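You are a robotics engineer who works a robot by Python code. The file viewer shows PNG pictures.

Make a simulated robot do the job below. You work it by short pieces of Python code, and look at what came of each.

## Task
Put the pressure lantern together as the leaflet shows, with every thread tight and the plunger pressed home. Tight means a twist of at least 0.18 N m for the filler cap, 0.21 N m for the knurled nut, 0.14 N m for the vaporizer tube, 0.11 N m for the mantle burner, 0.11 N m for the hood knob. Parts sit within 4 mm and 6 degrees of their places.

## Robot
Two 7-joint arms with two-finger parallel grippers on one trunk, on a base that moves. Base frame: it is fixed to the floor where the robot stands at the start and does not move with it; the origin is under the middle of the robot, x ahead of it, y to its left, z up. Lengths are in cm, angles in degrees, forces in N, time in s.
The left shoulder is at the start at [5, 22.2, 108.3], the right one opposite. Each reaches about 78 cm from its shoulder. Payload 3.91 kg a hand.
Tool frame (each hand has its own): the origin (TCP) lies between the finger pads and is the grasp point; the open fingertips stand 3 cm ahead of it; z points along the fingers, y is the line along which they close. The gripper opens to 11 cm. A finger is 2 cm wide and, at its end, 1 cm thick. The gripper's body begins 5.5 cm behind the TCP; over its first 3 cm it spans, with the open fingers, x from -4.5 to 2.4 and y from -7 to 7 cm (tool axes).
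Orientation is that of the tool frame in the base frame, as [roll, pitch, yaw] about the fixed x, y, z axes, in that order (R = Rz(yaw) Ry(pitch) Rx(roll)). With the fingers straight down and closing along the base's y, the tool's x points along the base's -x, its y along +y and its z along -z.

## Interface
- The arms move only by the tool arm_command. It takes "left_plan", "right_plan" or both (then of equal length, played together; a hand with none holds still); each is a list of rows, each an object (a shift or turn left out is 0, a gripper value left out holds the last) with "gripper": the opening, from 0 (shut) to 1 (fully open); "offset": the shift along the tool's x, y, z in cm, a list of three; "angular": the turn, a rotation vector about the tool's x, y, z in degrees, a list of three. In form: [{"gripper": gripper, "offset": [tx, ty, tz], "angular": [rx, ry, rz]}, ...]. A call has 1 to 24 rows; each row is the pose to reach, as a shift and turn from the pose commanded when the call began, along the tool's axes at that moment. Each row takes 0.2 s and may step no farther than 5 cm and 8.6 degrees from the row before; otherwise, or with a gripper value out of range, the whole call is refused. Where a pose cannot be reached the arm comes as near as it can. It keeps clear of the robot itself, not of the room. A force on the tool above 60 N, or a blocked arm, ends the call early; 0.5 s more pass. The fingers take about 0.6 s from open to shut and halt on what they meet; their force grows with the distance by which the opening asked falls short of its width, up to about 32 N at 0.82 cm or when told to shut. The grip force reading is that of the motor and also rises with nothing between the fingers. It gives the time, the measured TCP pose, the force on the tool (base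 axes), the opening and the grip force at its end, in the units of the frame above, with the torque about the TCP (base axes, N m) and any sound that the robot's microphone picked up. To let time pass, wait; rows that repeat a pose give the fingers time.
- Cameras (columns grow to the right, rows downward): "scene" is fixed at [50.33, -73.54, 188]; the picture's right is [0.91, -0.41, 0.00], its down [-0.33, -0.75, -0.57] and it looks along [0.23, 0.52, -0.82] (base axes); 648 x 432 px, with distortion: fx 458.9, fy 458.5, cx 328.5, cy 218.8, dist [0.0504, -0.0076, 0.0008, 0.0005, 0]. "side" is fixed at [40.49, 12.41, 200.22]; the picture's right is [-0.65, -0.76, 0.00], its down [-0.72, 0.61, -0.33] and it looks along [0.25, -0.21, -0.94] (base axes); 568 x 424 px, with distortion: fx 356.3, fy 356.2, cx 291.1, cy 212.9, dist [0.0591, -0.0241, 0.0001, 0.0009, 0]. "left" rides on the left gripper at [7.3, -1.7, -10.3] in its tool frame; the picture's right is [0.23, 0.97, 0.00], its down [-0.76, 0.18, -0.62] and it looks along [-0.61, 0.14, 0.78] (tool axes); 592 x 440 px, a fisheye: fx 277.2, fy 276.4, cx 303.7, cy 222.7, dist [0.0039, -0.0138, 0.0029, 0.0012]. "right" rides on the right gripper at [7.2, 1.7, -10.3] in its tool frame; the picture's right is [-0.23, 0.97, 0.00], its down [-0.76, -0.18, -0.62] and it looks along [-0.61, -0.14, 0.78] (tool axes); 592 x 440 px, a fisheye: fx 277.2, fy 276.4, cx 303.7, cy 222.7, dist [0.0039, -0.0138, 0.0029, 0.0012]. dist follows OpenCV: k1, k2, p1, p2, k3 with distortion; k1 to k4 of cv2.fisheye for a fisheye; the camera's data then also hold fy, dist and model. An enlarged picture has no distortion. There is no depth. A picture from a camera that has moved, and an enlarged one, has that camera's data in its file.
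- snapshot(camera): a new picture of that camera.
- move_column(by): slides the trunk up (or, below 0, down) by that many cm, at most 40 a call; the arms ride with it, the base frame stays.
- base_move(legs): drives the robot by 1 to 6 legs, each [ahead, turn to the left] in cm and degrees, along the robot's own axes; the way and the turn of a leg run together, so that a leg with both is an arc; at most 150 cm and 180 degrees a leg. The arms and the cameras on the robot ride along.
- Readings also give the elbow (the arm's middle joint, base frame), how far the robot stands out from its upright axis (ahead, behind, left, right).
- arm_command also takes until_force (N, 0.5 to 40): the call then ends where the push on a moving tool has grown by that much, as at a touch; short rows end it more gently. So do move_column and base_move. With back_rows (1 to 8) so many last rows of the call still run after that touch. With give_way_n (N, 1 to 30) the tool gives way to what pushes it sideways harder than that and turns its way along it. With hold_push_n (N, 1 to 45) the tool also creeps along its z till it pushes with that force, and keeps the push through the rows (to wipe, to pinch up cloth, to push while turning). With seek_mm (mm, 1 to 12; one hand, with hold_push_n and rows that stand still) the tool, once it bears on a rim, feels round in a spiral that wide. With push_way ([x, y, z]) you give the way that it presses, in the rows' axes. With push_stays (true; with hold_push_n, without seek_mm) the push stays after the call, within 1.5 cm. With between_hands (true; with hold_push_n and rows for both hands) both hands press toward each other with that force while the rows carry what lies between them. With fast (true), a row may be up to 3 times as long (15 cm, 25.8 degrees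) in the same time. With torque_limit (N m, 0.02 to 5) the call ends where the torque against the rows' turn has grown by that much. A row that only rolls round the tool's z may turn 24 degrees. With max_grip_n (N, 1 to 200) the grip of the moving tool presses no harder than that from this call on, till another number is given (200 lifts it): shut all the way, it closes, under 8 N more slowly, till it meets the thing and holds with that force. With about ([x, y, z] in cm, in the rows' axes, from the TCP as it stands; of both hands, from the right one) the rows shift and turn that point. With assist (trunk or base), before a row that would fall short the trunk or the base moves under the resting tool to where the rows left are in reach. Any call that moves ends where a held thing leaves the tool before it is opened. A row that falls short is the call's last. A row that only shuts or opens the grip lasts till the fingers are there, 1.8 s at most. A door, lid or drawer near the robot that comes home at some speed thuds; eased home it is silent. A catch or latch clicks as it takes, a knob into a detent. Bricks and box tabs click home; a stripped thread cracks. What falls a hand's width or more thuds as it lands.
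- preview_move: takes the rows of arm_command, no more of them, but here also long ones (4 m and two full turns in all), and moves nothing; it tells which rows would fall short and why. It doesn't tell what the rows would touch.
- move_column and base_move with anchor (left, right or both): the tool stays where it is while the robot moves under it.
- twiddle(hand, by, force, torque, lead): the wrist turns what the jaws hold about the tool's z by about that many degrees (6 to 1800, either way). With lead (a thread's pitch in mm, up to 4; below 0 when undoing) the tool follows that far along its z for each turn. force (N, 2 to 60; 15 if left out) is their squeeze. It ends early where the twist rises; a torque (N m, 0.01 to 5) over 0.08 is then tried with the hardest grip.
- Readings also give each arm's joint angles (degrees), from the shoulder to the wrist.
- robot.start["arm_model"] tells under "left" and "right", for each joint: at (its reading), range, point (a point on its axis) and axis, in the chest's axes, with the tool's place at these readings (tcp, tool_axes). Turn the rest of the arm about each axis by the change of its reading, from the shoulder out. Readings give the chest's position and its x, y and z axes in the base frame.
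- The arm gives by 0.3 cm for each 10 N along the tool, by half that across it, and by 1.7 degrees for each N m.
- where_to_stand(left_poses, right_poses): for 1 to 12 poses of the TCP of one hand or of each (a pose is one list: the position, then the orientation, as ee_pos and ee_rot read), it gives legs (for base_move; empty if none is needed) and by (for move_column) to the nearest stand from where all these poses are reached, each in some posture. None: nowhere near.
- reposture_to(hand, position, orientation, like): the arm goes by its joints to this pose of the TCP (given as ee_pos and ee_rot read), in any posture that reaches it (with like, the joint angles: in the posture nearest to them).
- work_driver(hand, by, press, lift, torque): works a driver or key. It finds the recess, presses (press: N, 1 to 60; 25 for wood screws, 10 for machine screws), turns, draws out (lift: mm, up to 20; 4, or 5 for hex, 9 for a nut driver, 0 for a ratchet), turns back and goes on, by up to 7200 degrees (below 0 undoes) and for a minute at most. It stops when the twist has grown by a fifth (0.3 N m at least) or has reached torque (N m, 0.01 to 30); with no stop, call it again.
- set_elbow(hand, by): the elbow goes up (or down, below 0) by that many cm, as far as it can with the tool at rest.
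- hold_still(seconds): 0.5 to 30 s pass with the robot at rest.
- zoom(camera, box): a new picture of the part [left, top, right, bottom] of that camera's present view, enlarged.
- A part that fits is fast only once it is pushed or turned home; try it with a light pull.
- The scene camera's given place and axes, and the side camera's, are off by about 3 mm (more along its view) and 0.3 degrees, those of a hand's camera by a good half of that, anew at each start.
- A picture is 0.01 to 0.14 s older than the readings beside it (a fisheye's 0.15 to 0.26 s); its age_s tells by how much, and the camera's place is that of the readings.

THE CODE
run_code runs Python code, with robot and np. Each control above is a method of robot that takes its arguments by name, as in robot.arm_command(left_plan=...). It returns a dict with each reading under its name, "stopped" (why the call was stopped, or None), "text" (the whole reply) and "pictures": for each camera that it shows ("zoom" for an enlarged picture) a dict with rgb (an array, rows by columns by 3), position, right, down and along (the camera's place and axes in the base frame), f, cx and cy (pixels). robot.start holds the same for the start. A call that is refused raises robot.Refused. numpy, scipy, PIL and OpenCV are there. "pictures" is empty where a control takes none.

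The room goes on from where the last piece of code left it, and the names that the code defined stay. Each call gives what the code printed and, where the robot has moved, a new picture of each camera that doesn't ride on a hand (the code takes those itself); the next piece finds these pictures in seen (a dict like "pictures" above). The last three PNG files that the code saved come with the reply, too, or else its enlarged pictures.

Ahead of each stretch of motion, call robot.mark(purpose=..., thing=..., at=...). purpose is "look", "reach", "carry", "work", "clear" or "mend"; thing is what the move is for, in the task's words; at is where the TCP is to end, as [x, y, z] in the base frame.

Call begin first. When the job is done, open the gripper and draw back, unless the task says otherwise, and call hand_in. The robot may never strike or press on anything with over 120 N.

Request:
begin()

```text
The code runs in /workdir/runs/start0.
time: 0.0
left_ee_pos: [30.48, 15.45, 114.68]
left_ee_rot: [-179.9, 0.0, -180.0]
left_wrist_force: [0.2, 0.2, 0.1]
left_ft_torque: [0.02, -0.05, -0.03]
left_gripper_width: 10.99
left_grip_force: 0.0
left_joint angles: [119.1, 41.6, -70.6, 110.7, -52.5, 115.2, -98.1]
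left_elbow: [25.25, 40.61, 120.41]
right_ee_pos: [39.33, -9.07, 119.82]
right_ee_rot: [-180.0, 0.0, 179.9]
right_wrist_force: [0.3, -0.7, -0.1]
right_ft_torque: [0.0, -0.01, 0.0]
right_gripper_width: 11.01
right_grip_force: 0.2
right_joint angles: [129.0, 22.4, -85.9, 78.6, -55.9, 113.8, -115.0]
right_elbow: [26.71, -31.85, 126.11]
trunk travel left (down, up): [-32.5, 15.7]
robot x, y, heading: [-0.04, 0.09, -0.0]
stands out: [43.9, 29.3, 47.2, 38.1]
chest position: [0.11, -0.01, 108.31]
chest axes: [[1.0, 0.0, 0.0], [0.0, 1.0, 0.0], [0.0, 0.0, 1.0]]
at 0 s; pictures: scene, side
```

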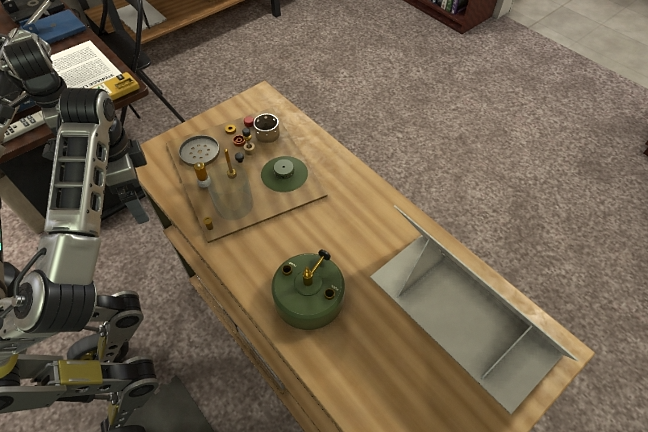

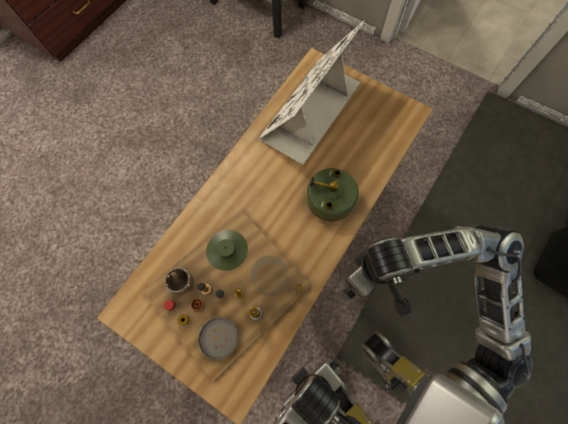

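```python
print(robot.start.keys())
print(robot.start['arm_model'])
for k,v in robot.start['pictures'].items():
    print(k,{a:b for a,b in v.items() if a!='rgb'})
r=robot.zoom(camera='scene',box=[160,95,330,245])
r=robot.zoom(camera='side',box=[135,205,315,385])
r=robot.zoom(camera='side',box=[250,10,400,170])
```

```text
dict_keys(['stopped', 'text', 'time', 'left_ee_pos', 'left_ee_rot', 'left_wrist_force', 'left_ft_torque', 'left_gripper_width', 'left_grip_force', 'left_joint angles', 'left_elbow', 'right_ee_pos', 'right_ee_rot', 'right_wrist_force', 'right_ft_torque', 'right_gripper_width', 'right_grip_force', 'right_joint angles', 'right_elbow', 'trunk travel left (down, up)', 'robot x, y, heading', 'stands out', 'chest position', 'chest axes', 'pictures', 'arm_model'])
{'left': {'at': [119.08, 41.56, -70.64, 110.72, -52.53, 115.16, -98.12], 'range': [[-66.0, 170.0], [-23.0, 147.0], [-147.0, 147.0], [2.0, 144.0], [-164.0, 164.0], [-115.0, 115.0], [-172.0, 172.0]], 'point': [[5.0, 15.78, 0.0], [5.0, 22.22, 0.0], [10.84, 28.15, 3.25], [25.23, 40.55, 12.01], [27.92, 33.05, 17.05], [30.46, 15.52, 25.4], [30.46, 15.51, 19.9]], 'axis': [[0.0, -1.0, 0.0], [-0.486, 0.0, 0.8739], [-0.654, -0.6634, -0.3637], [0.6507, -0.248, -0.7177], [-0.1295, 0.8951, -0.4267], [0.9897, 0.1433, 0.0002], [-0.0005, 0.0017, 1.0]], 'slides': [False, False, False, False, False, False, False], 'tcp': [30.47, 15.48, 6.4], 'tool_axes': [[-1.0, -0.002, -0.0005], [-0.002, 1.0, -0.0017], [0.0005, -0.0017, -1.0]]}, 'right': {'at': [129.01, 22.4, -85.91, 78.62, -55.94, 113.81, -115.04], 'range': [[-66.0, 170.0], [-23.0, 147.0], [-147.0, 147.0], [2.0, 144.0], [-164.0, 164.0], [-115.0, 115.0], [-172.0, 172.0]], 'point': [[5.0, -15.78, 0.0], [5.0, -22.22, 0.0], [11.41, -25.63, 5.2], [26.88, -31.72, 17.91],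 [31.76, -25.19, 22.65], [39.35, -8.96, 30.56], [39.35, -8.96, 25.06]], 'axis': [[0.0, -1.0, 0.0], [0.6294, 0.0, -0.7771], [0.7184, -0.3811, 0.5819], [-0.6489, -0.0659, 0.758], [0.3873, 0.8289, 0.4036], [-0.906, 0.4233, 0.0], [-0.0001, -0.0001, -1.0]], 'slides': [False, False, False, False, False, False, False], 'tcp': [39.34, -8.96, 11.56], 'tool_axes': [[-1.0, 0.0001, 0.0001], [0.0001, 1.0, -0.0001], [-0.0001, -0.0001, -1.0]]}}
scene {'position': array([ 50.33, -73.54, 188.  ]), 'right': array([ 0.9141, -0.4055,  0.    ]), 'down': array([-0.3325, -0.7496, -0.5723]), 'along': array([ 0.2321,  0.5232, -0.82  ]), 'f': 458.9, 'cx': 328.5, 'cy': 218.8, 'fy': 458.5, 'dist': array([ 0.0504, -0.0076,  0.0008,  0.0005,  0.    ]), 'model': 'radial', 'age_s': 0.106}
right {'position': array([ 32.1 ,  -7.34, 130.12]), 'right': array([ 2.268e-01,  9.739e-01, -5.000e-04]), 'down': array([ 0.7627, -0.1773,  0.6219]), 'along': array([ 0.6056, -0.1414, -0.7831]), 'f': 277.2, 'cx': 303.7, 'cy': 222.7, 'fy': 276.4, 'dist': array([ 0.0039, -0.0138,  0.0029,  0.0012]), 'model': 'fisheye', 'age_s': 0.234}
left {'position': array([ 23.24,  13.87, 125.18]), 'right': array([-0.2281,  0.9737, -0.0025]), 'down': array([0.7607, 0.1798, 0.6237]), 'along': array([ 0.6077,  0.1404, -0.7817]), 'f': 277.2, 'cx': 303.7, 'cy': 222.7, 'fy': 276.4, 'dist': array([ 0.0039, -0.0138,  0.0029,  0.0012]), 'model': 'fisheye', 'age_s': 0.248}
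side {'position': array([ 40.49,  12.41, 200.22]), 'right': array([-0.6497, -0.7602,  0.    ]), 'down': array([-0.7181,  0.6137, -0.3281]), 'along': array([ 0.2494, -0.2132, -0.9446]), 'f': 356.3, 'cx': 291.1, 'cy': 212.9, 'fy': 356.2, 'dist': array([ 0.0591, -0.0241,  0.0001,  0.0009,  0.    ]), 'model': 'radial', 'age_s': 0.107}
at 0 s; pictures: 002_zoom.png, 003_zoom.png, 004_zoom.png
```

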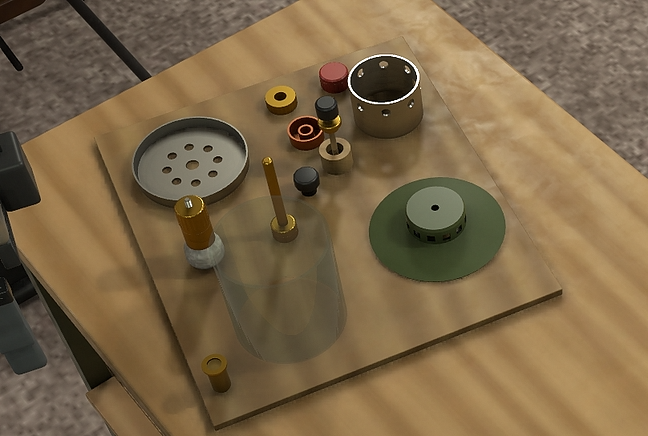

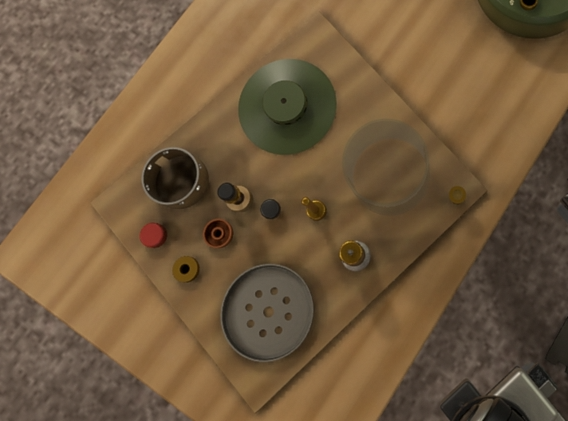

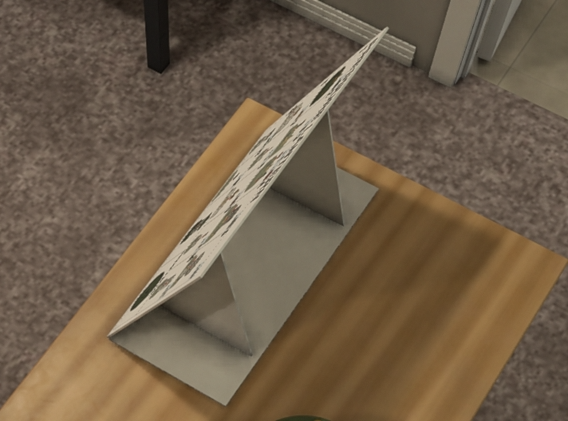

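```python
import cv2, os
from PIL import Image
from scipy.spatial.transform import Rotation as Rot
def ray(p,u,v):
    fx=p['f']; fy=p.get('fy',fx)
    K=np.array([[fx,0,p['cx']],[0,fy,p['cy']],[0,0,1.]])
    m=p.get('model')
    pt=np.array([[[u,v]]],float)
    if m=='fisheye':
        x,y=cv2.fisheye.undistortPoints(pt,K,np.array(p['dist'],float))[0,0]
    elif m=='radial':
        x,y=cv2.undistortPoints(pt,K,np.array(p['dist'],float))[0,0]
    else:
        x,y=(u-p['cx'])/fx,(v-p['cy'])/fy
    d=np.array(p['right'])*x+np.array(p['down'])*y+np.array(p['along'])
    return np.array(p['position'],float),d/np.linalg.norm(d)
def proj(p,P):
    P=np.atleast_2d(np.array(P,float))-np.array(p['position'])
    C=np.stack([P@np.array(p['right']),P@np.array(p['down']),P@np.array(p['along'])],1)
    fx=p['f']; fy=p.get('fy',fx)
    K=np.array([[fx,0,p['cx']],[0,fy,p['cy']],[0,0,1.]])
    m=p.get('model')
    if m=='fisheye':
        uv,_=cv2.fisheye.projectPoints(C[None],np.zeros(3),np.zeros(3),K,np.array(p['dist'],float))
    elif m=='radial':
        uv,_=cv2.projectPoints(C,np.zeros(3),np.zeros(3),K,np.array(p['dist'],float))
    else:
        uv=np.stack([C[:,0]/C[:,2]*fx+p['cx'],C[:,1]/C[:,2]*fy+p['cy']],1)
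    return uv.reshape(-1,2)
def tri(*obs):
    A=np.zeros((3,3));b=np.zeros(3);R=[]
    for p,u,v in obs:
        o,d=ray(p,u,v);M=np.eye(3)-np.outer(d,d);A+=M;b+=M@o;R.append((o,d))
    X=np.linalg.solve(A,b)
    return X.round(2),[round(float(np.linalg.norm(np.cross(X-o,d))),2) for o,d in R]
def onz(p,u,v,z):
    o,d=ray(p,u,v);return (o+d*(z-o[2])/d[2]).round(2)
def save(p,name,scale=1):
    im=Image.fromarray(p['rgb'] if isinstance(p,dict) else p)
    if scale!=1: im=im.resize((int(im.width*scale),int(im.height*scale)),Image.LANCZOS)
    im.save(name)
def zoom(c,box):
    return robot.zoom(camera=c,box=[int(b) for b in box])['pictures']['zoom']
def snap(c):
    return robot.snapshot(camera=c)['pictures'][c]
S0=robot.start['pictures']
zs=zoom('scene',[160,95,330,245]); zd=zoom('side',[135,205,315,385])
print({a:b for a,b in zs.items() if a!='rgb'})
print('tray corners',tri((zs,563,293),(zd,323,13)),tri((zs,215,427),(zd,486,192)),tri((zs,97,138),(zd,257,412)),tri((zs,406,38),(zd,92,206)))
print('hood hole',tri((zs,435,208),(zd,283.5,101)))
print('table',tri((S0['scene'],265,81),(S0['side'],98,318)),tri((S0['scene'],594,352),(S0['side'],312,48)))
print('leaflet',tri((S0['scene'],394,206),(S0['side'],261,138)),tri((S0['scene'],578,360),(S0['side'],365,21)),tri((S0['scene'],371,276),(S0['side'],304,164)),tri((S0['scene'],511,413),(S0['side'],360,83)))
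save(S0['left'],'l.png',1.5);save(S0['right'],'r.png',1.5)
```

```text
{'position': array([ 50.33, -73.54, 188.  ]), 'right': array([ 0.9141, -0.4055,  0.    ]), 'down': array([-0.3325, -0.7496, -0.5723]), 'along': array([ 0.2321,  0.5232, -0.82  ]), 'f': 1337.1, 'cx': 565.7, 'cy': 359.9, 'age_s': 0.106}
tray corners (array([82.08, -1.27, 86.14]), [0.03, 0.03]) (array([47.64, -2.27, 85.86]), [0.24, 0.24]) (array([45.91, 36.87, 86.67]), [0.21, 0.21]) (array([80.61, 38.86, 86.02]), [0.06, 0.06])
hood hole (array([74.06, 10.88, 89.73]), [0.23, 0.23])
table (array([82.91, 53.06, 85.84]), [0.19, 0.19]) (array([118.53, -65.21,  85.65]), [0.08, 0.08])
leaflet (array([ 92.17, -19.58,  99.17]), [0.7, 0.7]) (array([ 97.84, -67.35, 111.6 ]), [0.12, 0.12]) (array([ 81.68, -28.75,  86.23]), [0.08, 0.08]) (array([ 94.1 , -68.44,  85.18]), [0.06, 0.06])
at 0 s; pictures: l.png, r.png
```

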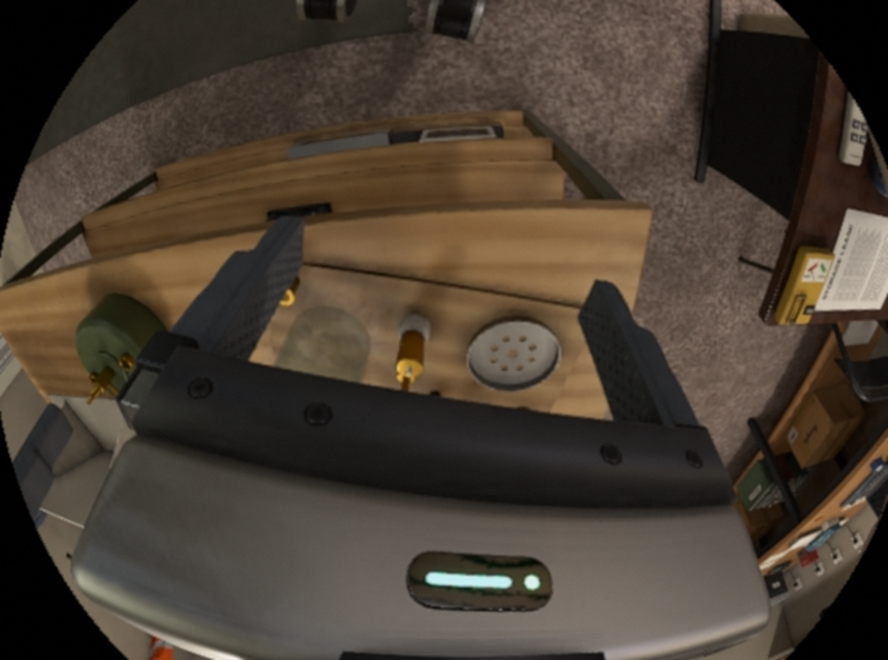

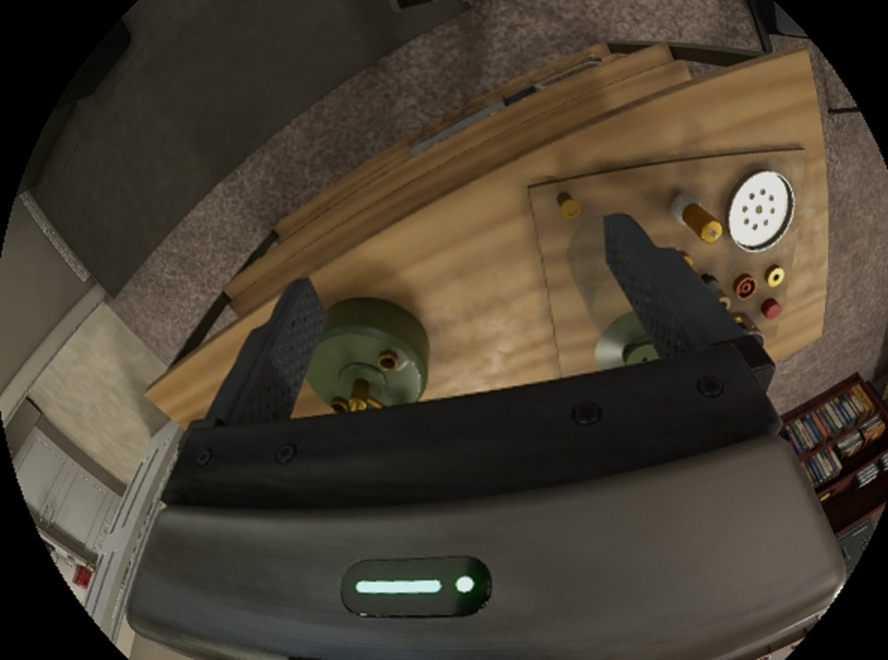

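```python
zs_f=zoom('scene',[255,245,363,335]); zd_f=zoom('side',[285,160,380,231])
zd_l=zoom('side',[255,60,350,145])
```

```text
at 0 s; pictures: 007_zoom.png, 008_zoom.png, 009_zoom.png
```

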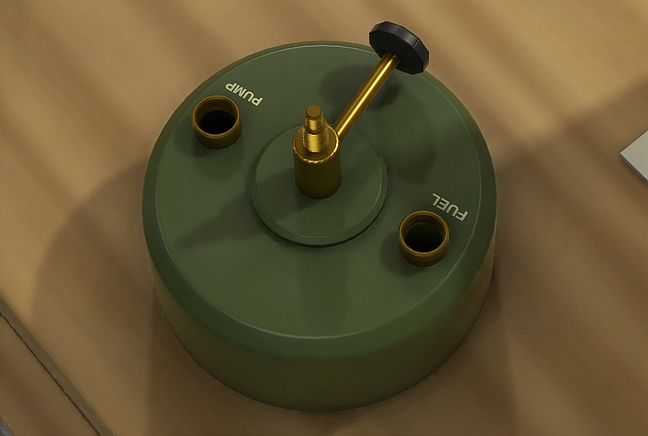

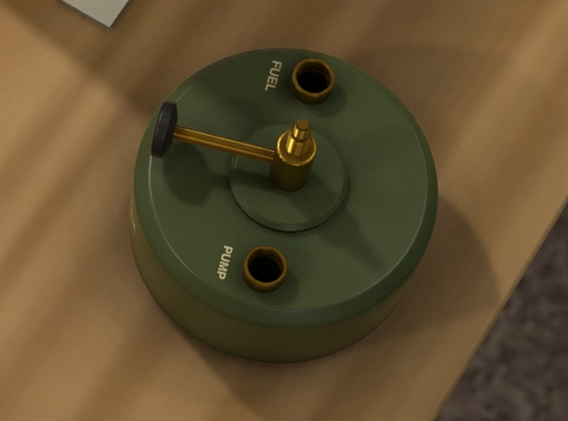

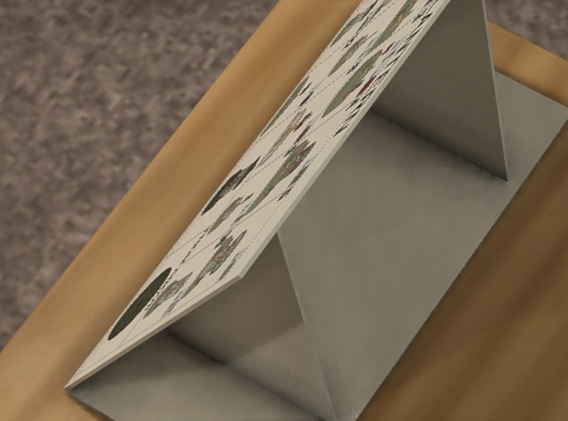

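```python
zs_a=zoom('scene',[200,105,308,177]); zs_b=zoom('scene',[170,160,278,240]); zd_a=zoom('side',[155,262,250,333])
```

```text
at 0 s; pictures: 010_zoom.png, 011_zoom.png, 012_zoom.png
```

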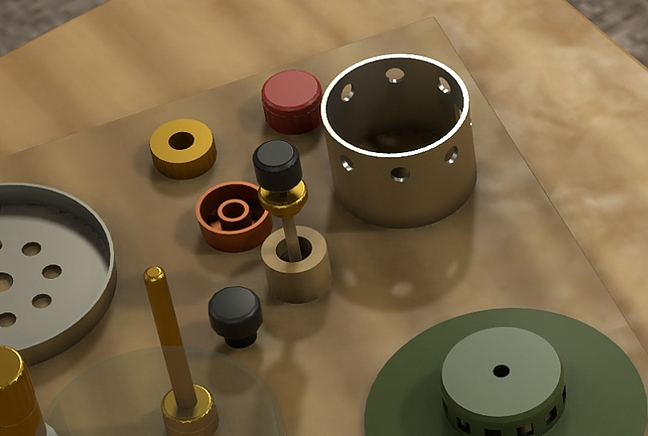

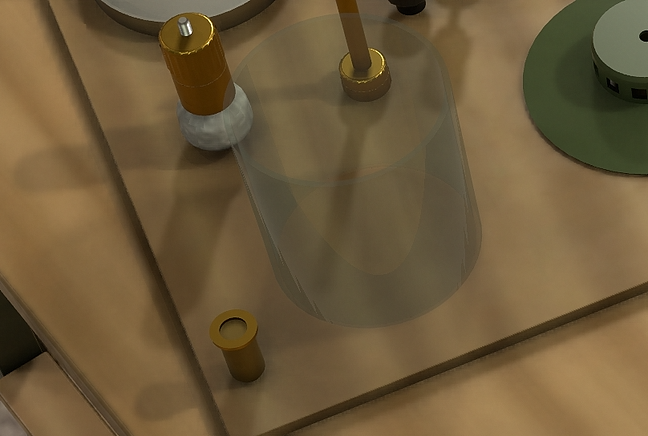

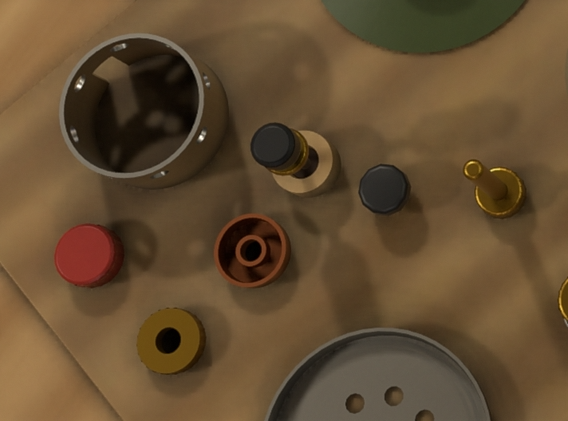

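```python
print('stud top',tri((zs_f,314,111),(zd_f,302,125)))
print('pump top',tri((zs_f,216,116),(zd_f,265,266)))
print('fuel top',tri((zs_f,424,233),(zd_f,313,77)))
print('valve knob',tri((zs_f,399,47),(zd_f,164,129)))
print('red cap top',tri((zs_a,292,89),(zd_a,84,256)))
print('nut top',tri((zs_a,182,141),(zd_a,167,341)))
print('cup top',tri((zs_a,234,208),(zd_a,251,250)))
print('plunger top',tri((zs_a,276,154),(zd_a,273,145)))
print('knob top',tri((zs_a,234,302),(zd_a,383,188)))
print('vap top',tri((zs_a,153,271),(zd_a,472,168)))
print('collar top',tri((zs_a,395,105),(zd_a,131,106)))
print('strainer top',tri((zs_b,233,329),(zd,457,196)))
print('burner top',tri((zs_b,183,20),(zd,350,253)))
print('plate',tri((zs,193,165),(zd,268,312)))
print('globe top',tri((zs_b,331,98),(zd,385,161)))
zd_L=zoom('side',[250,10,400,170])
zs_L=zoom('scene',[360,195,590,420])
print('top left',tri((S0['scene'],394,206),(zd_l,240,277)))
print('top right',tri((S0['scene'],578,360),(zd_L,388,28)))
print('bot left',onz(zd_l,66,387,86.2))
```

```text
stud top (array([ 65.85, -27.31,  99.91]), [0.15, 0.15])
pump top (array([ 62.55, -22.54,  93.96]), [0.19, 0.19])
fuel top (array([ 69.11, -32.13,  93.9 ]), [0.15, 0.15])
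valve knob (array([ 71.72, -23.3 ,  95.26]), [0.14, 0.14])
red cap top (array([71.34, 34.49, 88.46]), [0.22, 0.22])
nut top (array([65.19, 33.76, 87.9 ]), [0.31, 0.31])
cup top (array([66.09, 27.89, 88.1 ]), [0.26, 0.26])
plunger top (array([67.83, 23.18, 95.3 ]), [0.22, 0.22])
knob top (array([64.  , 20.8 , 89.12]), [0.24, 0.24])
vap top (array([60.22, 16.4 , 97.18]), [0.29, 0.29])
collar top (array([75.03, 27.87, 91.65]), [0.25, 0.25])
strainer top (array([49.43,  1.43, 89.83]), [0.24, 0.24])
burner top (array([52.2 , 16.15, 95.5 ]), [0.24, 0.24])
plate (array([54.19, 28.86, 86.9 ]), [0.33, 0.33])
globe top (array([57.39,  6.12, 98.1 ]), [0.41, 0.41])
top left (array([ 85.74, -27.35, 111.69]), [0.12, 0.12])
top right (array([ 97.9 , -67.35, 111.65]), [0.05, 0.05])
bot left [100.08 -23.13  86.2 ]
at 0 s; pictures: 013_zoom.png, 014_zoom.png
```

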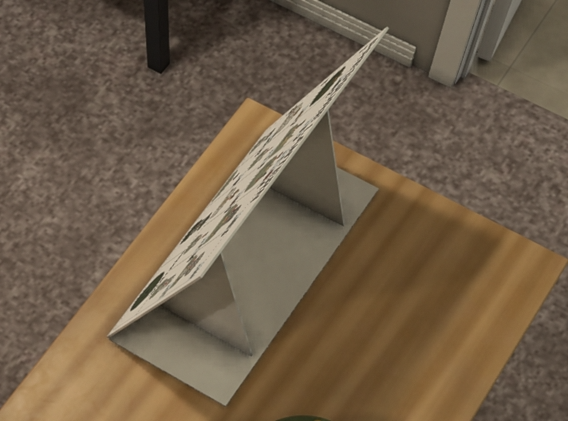

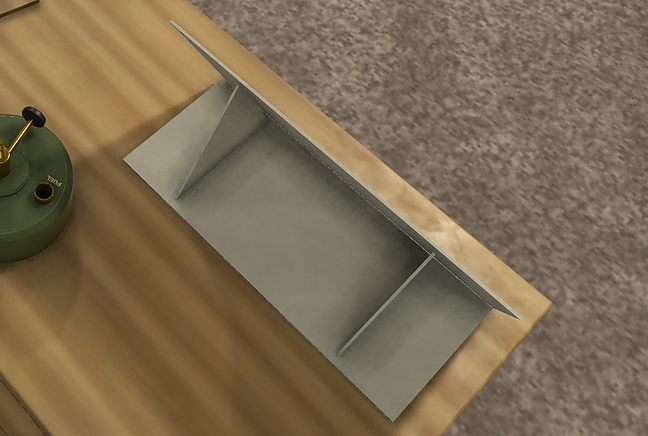

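```python
TLc=np.array([97.9,-67.35,111.75]); TRc=np.array([85.74,-27.35,111.75]); BRc=np.array([100.08,-23.0,86.2])
def rectify(ps,O,U,V,W,H):
    a,b=np.meshgrid(np.linspace(0,1,W),np.linspace(0,1,H))
    P=O+a[...,None]*U+b[...,None]*V
    acc=np.zeros((H,W,3));n=np.zeros((H,W,1))
    for p in ps:
        uv=proj(p,P.reshape(-1,3)).reshape(H,W,2).astype(np.float32)
        im=cv2.remap(p['rgb'],uv[...,0],uv[...,1],cv2.INTER_CUBIC)
        m=((uv[...,0]>1)&(uv[...,1]>1)&(uv[...,0]<p['rgb'].shape[1]-2)&(uv[...,1]<p['rgb'].shape[0]-2))[...,None]
        acc+=im*m;n+=m
    return (acc/np.maximum(n,1)).astype(np.uint8)
ps=[zoom('side',b) for b in ([255,75,350,146],[280,15,375,86],[265,45,360,116])]
U=TRc-TLc;V=BRc-TRc
save(rectify(ps,TLc-0.05*U-0.1*V,U*1.1,V*1.2,1100,800),'leaf.png')
```

```text
at 0 s; pictures: leaf.png
```

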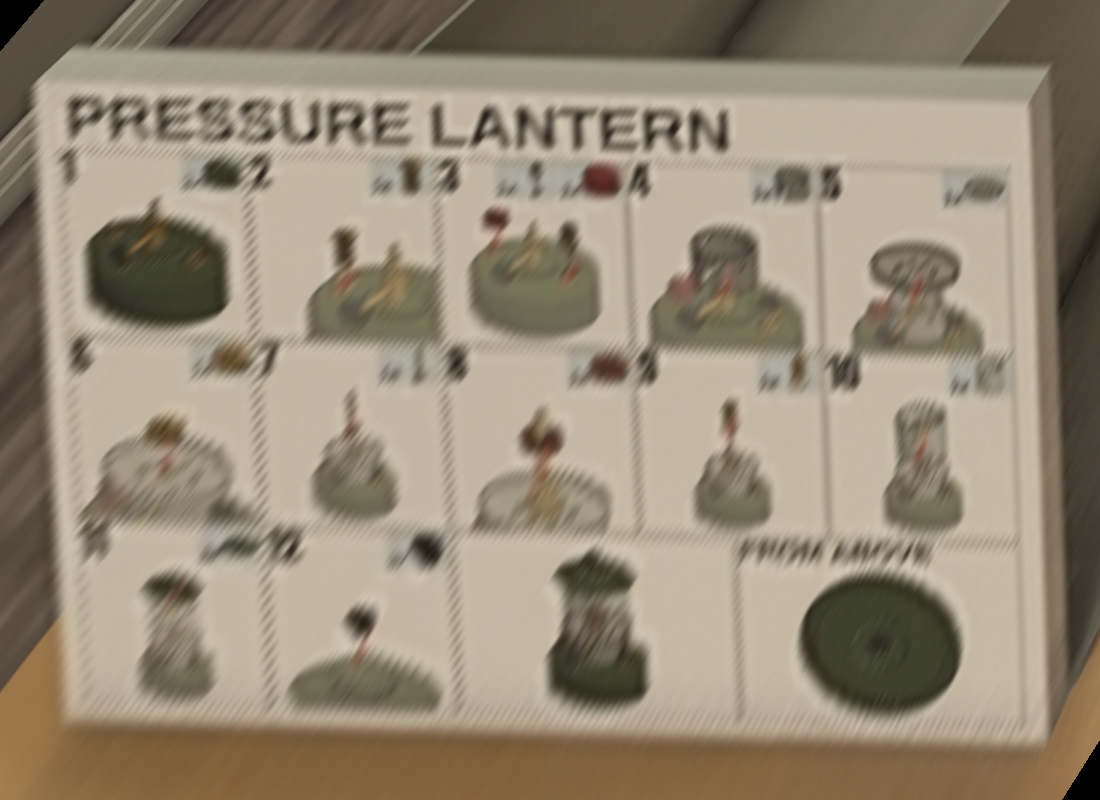

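```python
import time
t0=time.time()
rng=np.random.default_rng(0)
LP=[]
for i in range(40):
    t=rng.uniform(0,1)
    cx=280+t*65+rng.uniform(-15,15); cy=115-t*75+rng.uniform(-8,8)
    w=rng.integers(80,97); h=int(w*0.746)
    LP.append(zoom('side',[cx-w/2,max(0,cy-h/2),cx+w/2,max(0,cy-h/2)+h]))
print(time.time()-t0,[round(p['f']) for p in LP])
im=rectify(LP,TLc-0.05*U-0.1*V,U*1.1,V*1.2,1650,1200)
save(im,'leaf.png')
```

```text
43.13011717796326 [2518, 2556, 2429, 2184, 2549, 2284, 2417, 2260, 2244, 2361, 2508, 2142, 2397, 2140, 2199, 2160, 2190, 2544, 2143, 2467, 2320, 2120, 2180, 2213, 2143, 2138, 2523, 2131, 2406, 2464, 2236, 2556, 2486, 2324, 2160, 2124, 2201, 2427, 2316, 2195]
at 0 s; pictures: leaf.png
```

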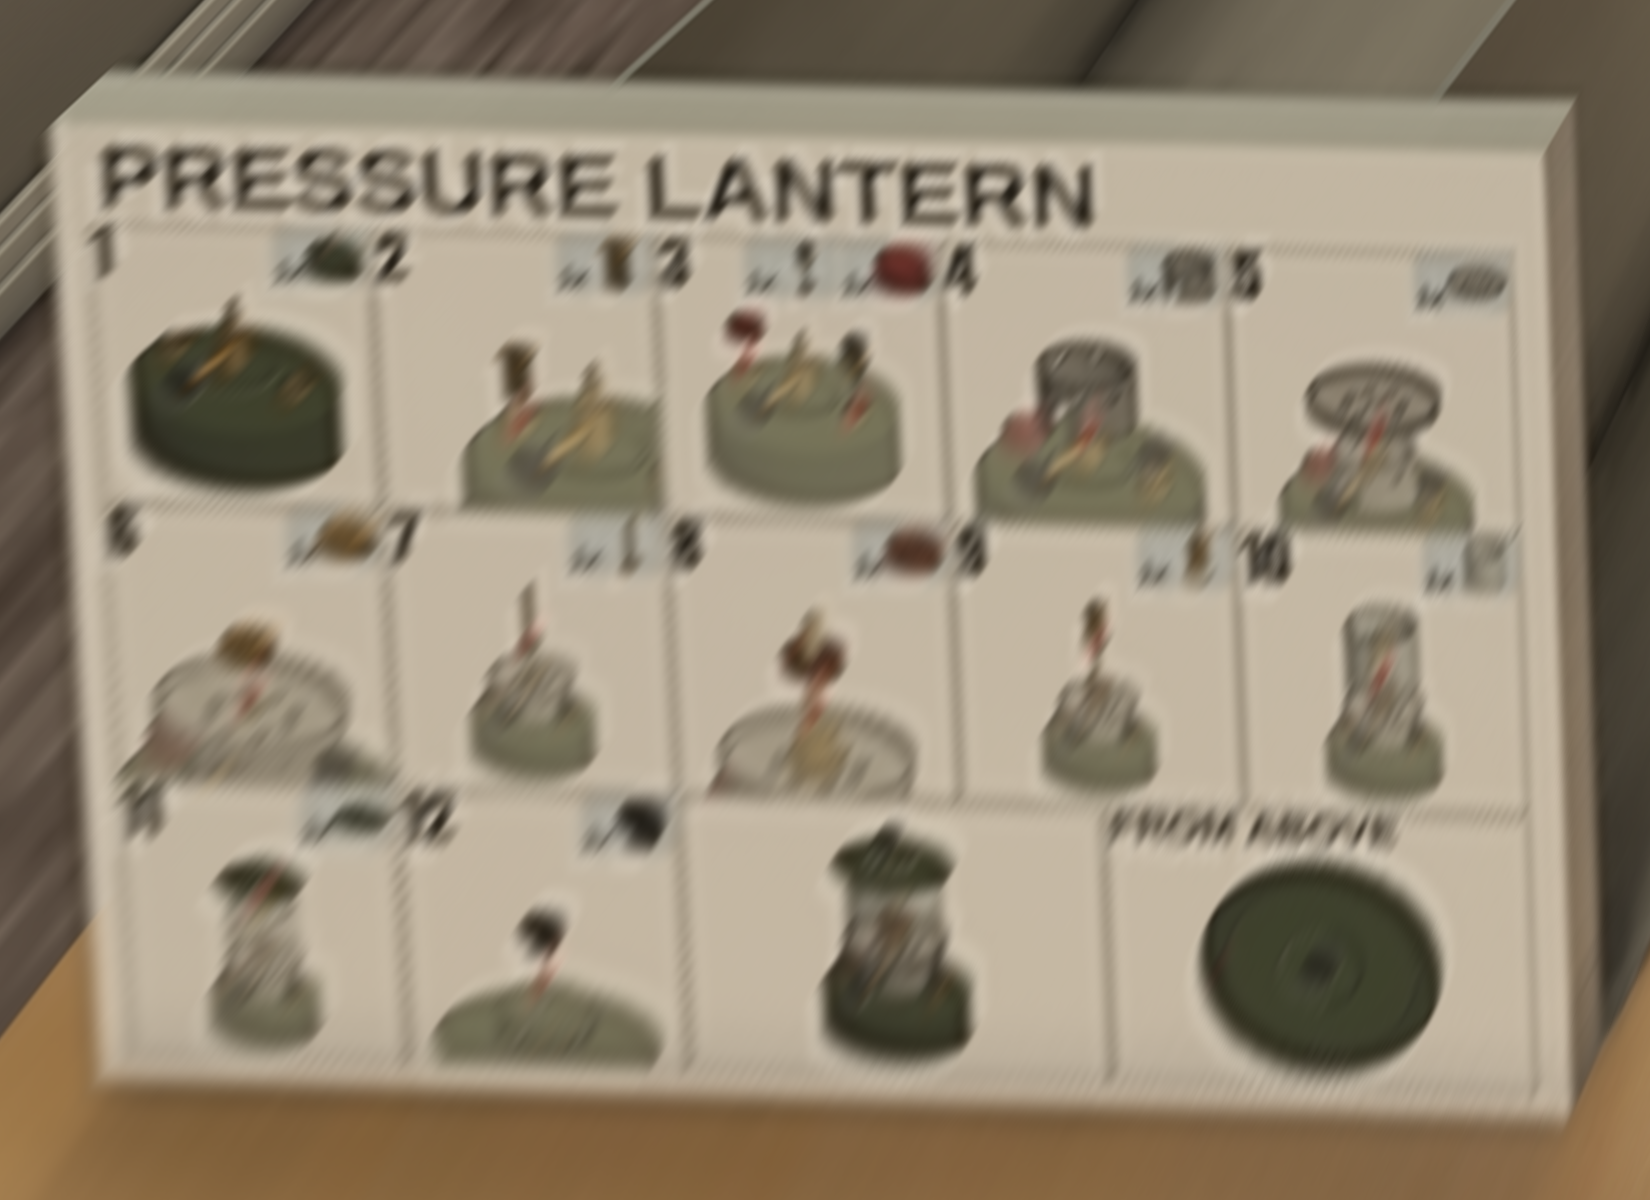

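```python
sc=S0['scene']; sd=S0['side']
print('front-left corner',tri((sc,140,143),(sd,240,424)), onz(sc,140,143,85.7))
print('front-right corner',onz(sd,431,109,85.7))
zb=zoom('side',[300,230,568,424]); zb2=zoom('scene',[0,200,330,432]); zb3=zoom('left',[100,0,480,200])
def pose(x,y,z,yaw=180): return [x,y,z,180,0,yaw]
print(robot.where_to_stand(left_poses=[pose(71.3,34.5,90),pose(75,27.9,92),pose(69.1,-32.1,100),pose(65.8,-27.3,120)]))
print(robot.where_to_stand(left_poses=[pose(71.3,34.5,90),pose(75,27.9,92)],right_poses=[pose(69.1,-32.1,100),pose(65.8,-27.3,120)]))
```

```text
front-left corner (array([35.79, 37.17, 88.93]), [2.84, 2.84]) [38.26 40.76 85.7 ]
front-right corner [ 68.04 -79.78  85.7 ]
{'stopped': None, 'text': 'legs: [[0.0, -45.0], [21.21, 0.0], [0.0, -15.0]]\nby: 0.0', 'legs': [[0.0, -45.0], [21.21, 0.0], [0.0, -15.0]], 'by': 0.0, 'pictures': {}}
{'stopped': None, 'text': 'legs: None\nby: None', 'legs': None, 'by': None, 'pictures': {}}
at 0 s; pictures: scene, side, 058_zoom.png, 059_zoom.png, 060_zoom.png
```

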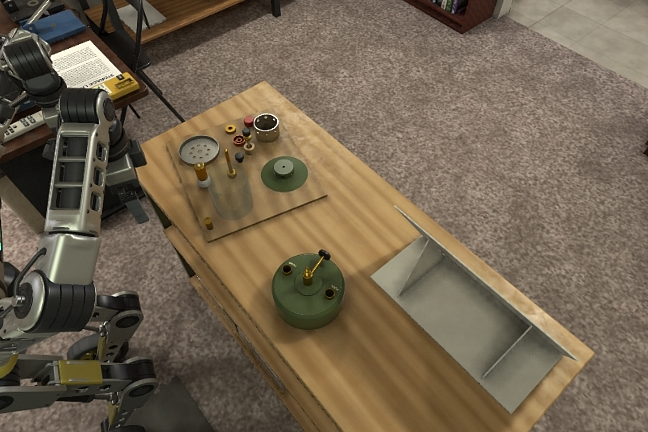

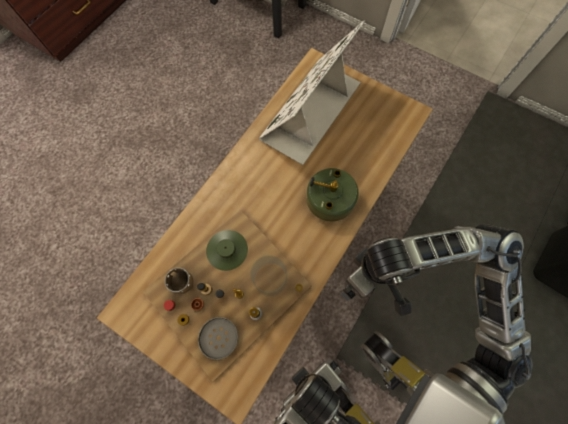

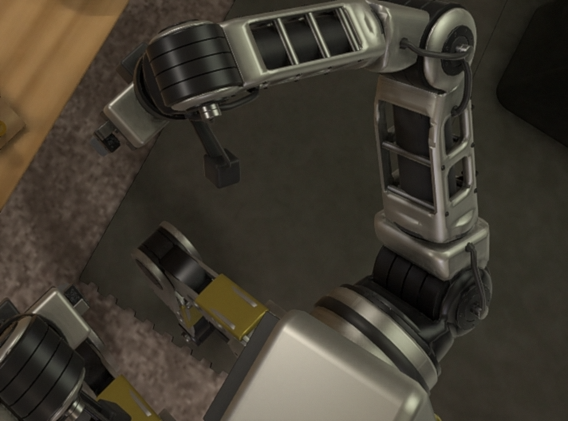

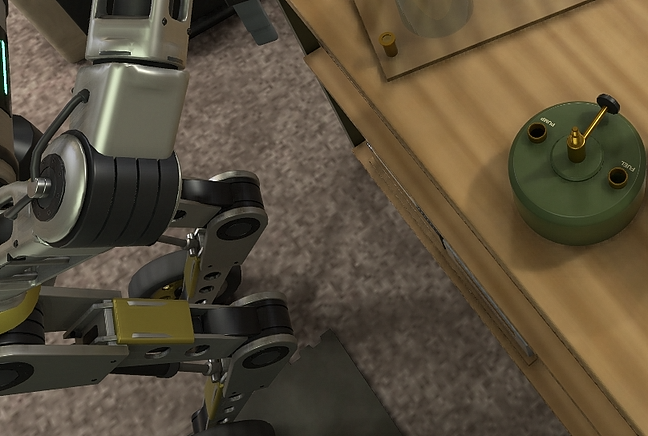

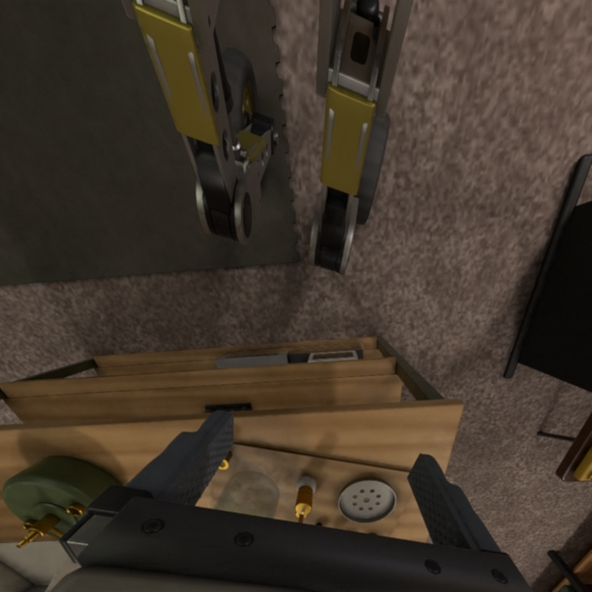

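```python
L0=S0['left'];R0=S0['right']
print('corner',tri((L0,650/1.5,207/1.5),(R0,808/1.5,53/1.5)),onz(sd,240,424,85.7),onz(zb3,462,401,85.7))
for uv in [(140,147),(180,205),(260,321),(335,430)]: print(onz(sc,*uv,85.7))
print('knee',tri((zb2,268,355),(zb,178,240)),tri((zb2,268,322),(zb,163,250)),tri((zb2,262,315),(zb3,224,215)))
print('knee L',tri((zb2,232,190),(zb3,333,245)))
save(zoom('right',[250,0,592,200]),'a.png',1.5)
save(zoom('scene',[130,150,300,400]),'b.png',1.5)
save(zoom('left',[80,60,450,200]),'c.png',1.5)
```

```text
corner (array([32.65, 37.73, 85.08]), [0.29, 0.29]) [32.73 37.76 85.7 ] [32.15 37.04 85.7 ]
[37.94 39.09 85.7 ]
[43.66 12.64 85.7 ]
[ 52.74 -28.49  85.7 ]
[ 59.17 -56.87  85.7 ]
knee (array([ 15.  , -15.79,  43.16]), [0.52, 0.52]) (array([ 16.4 , -11.81,  46.17]), [0.17, 0.17]) (array([ 16.42, -11.1 ,  48.1 ]), [0.38, 0.38])
knee L (array([15.87, 12.38, 48.95]), [0.22, 0.22])
at 0 s; pictures: a.png, b.png, c.png
```

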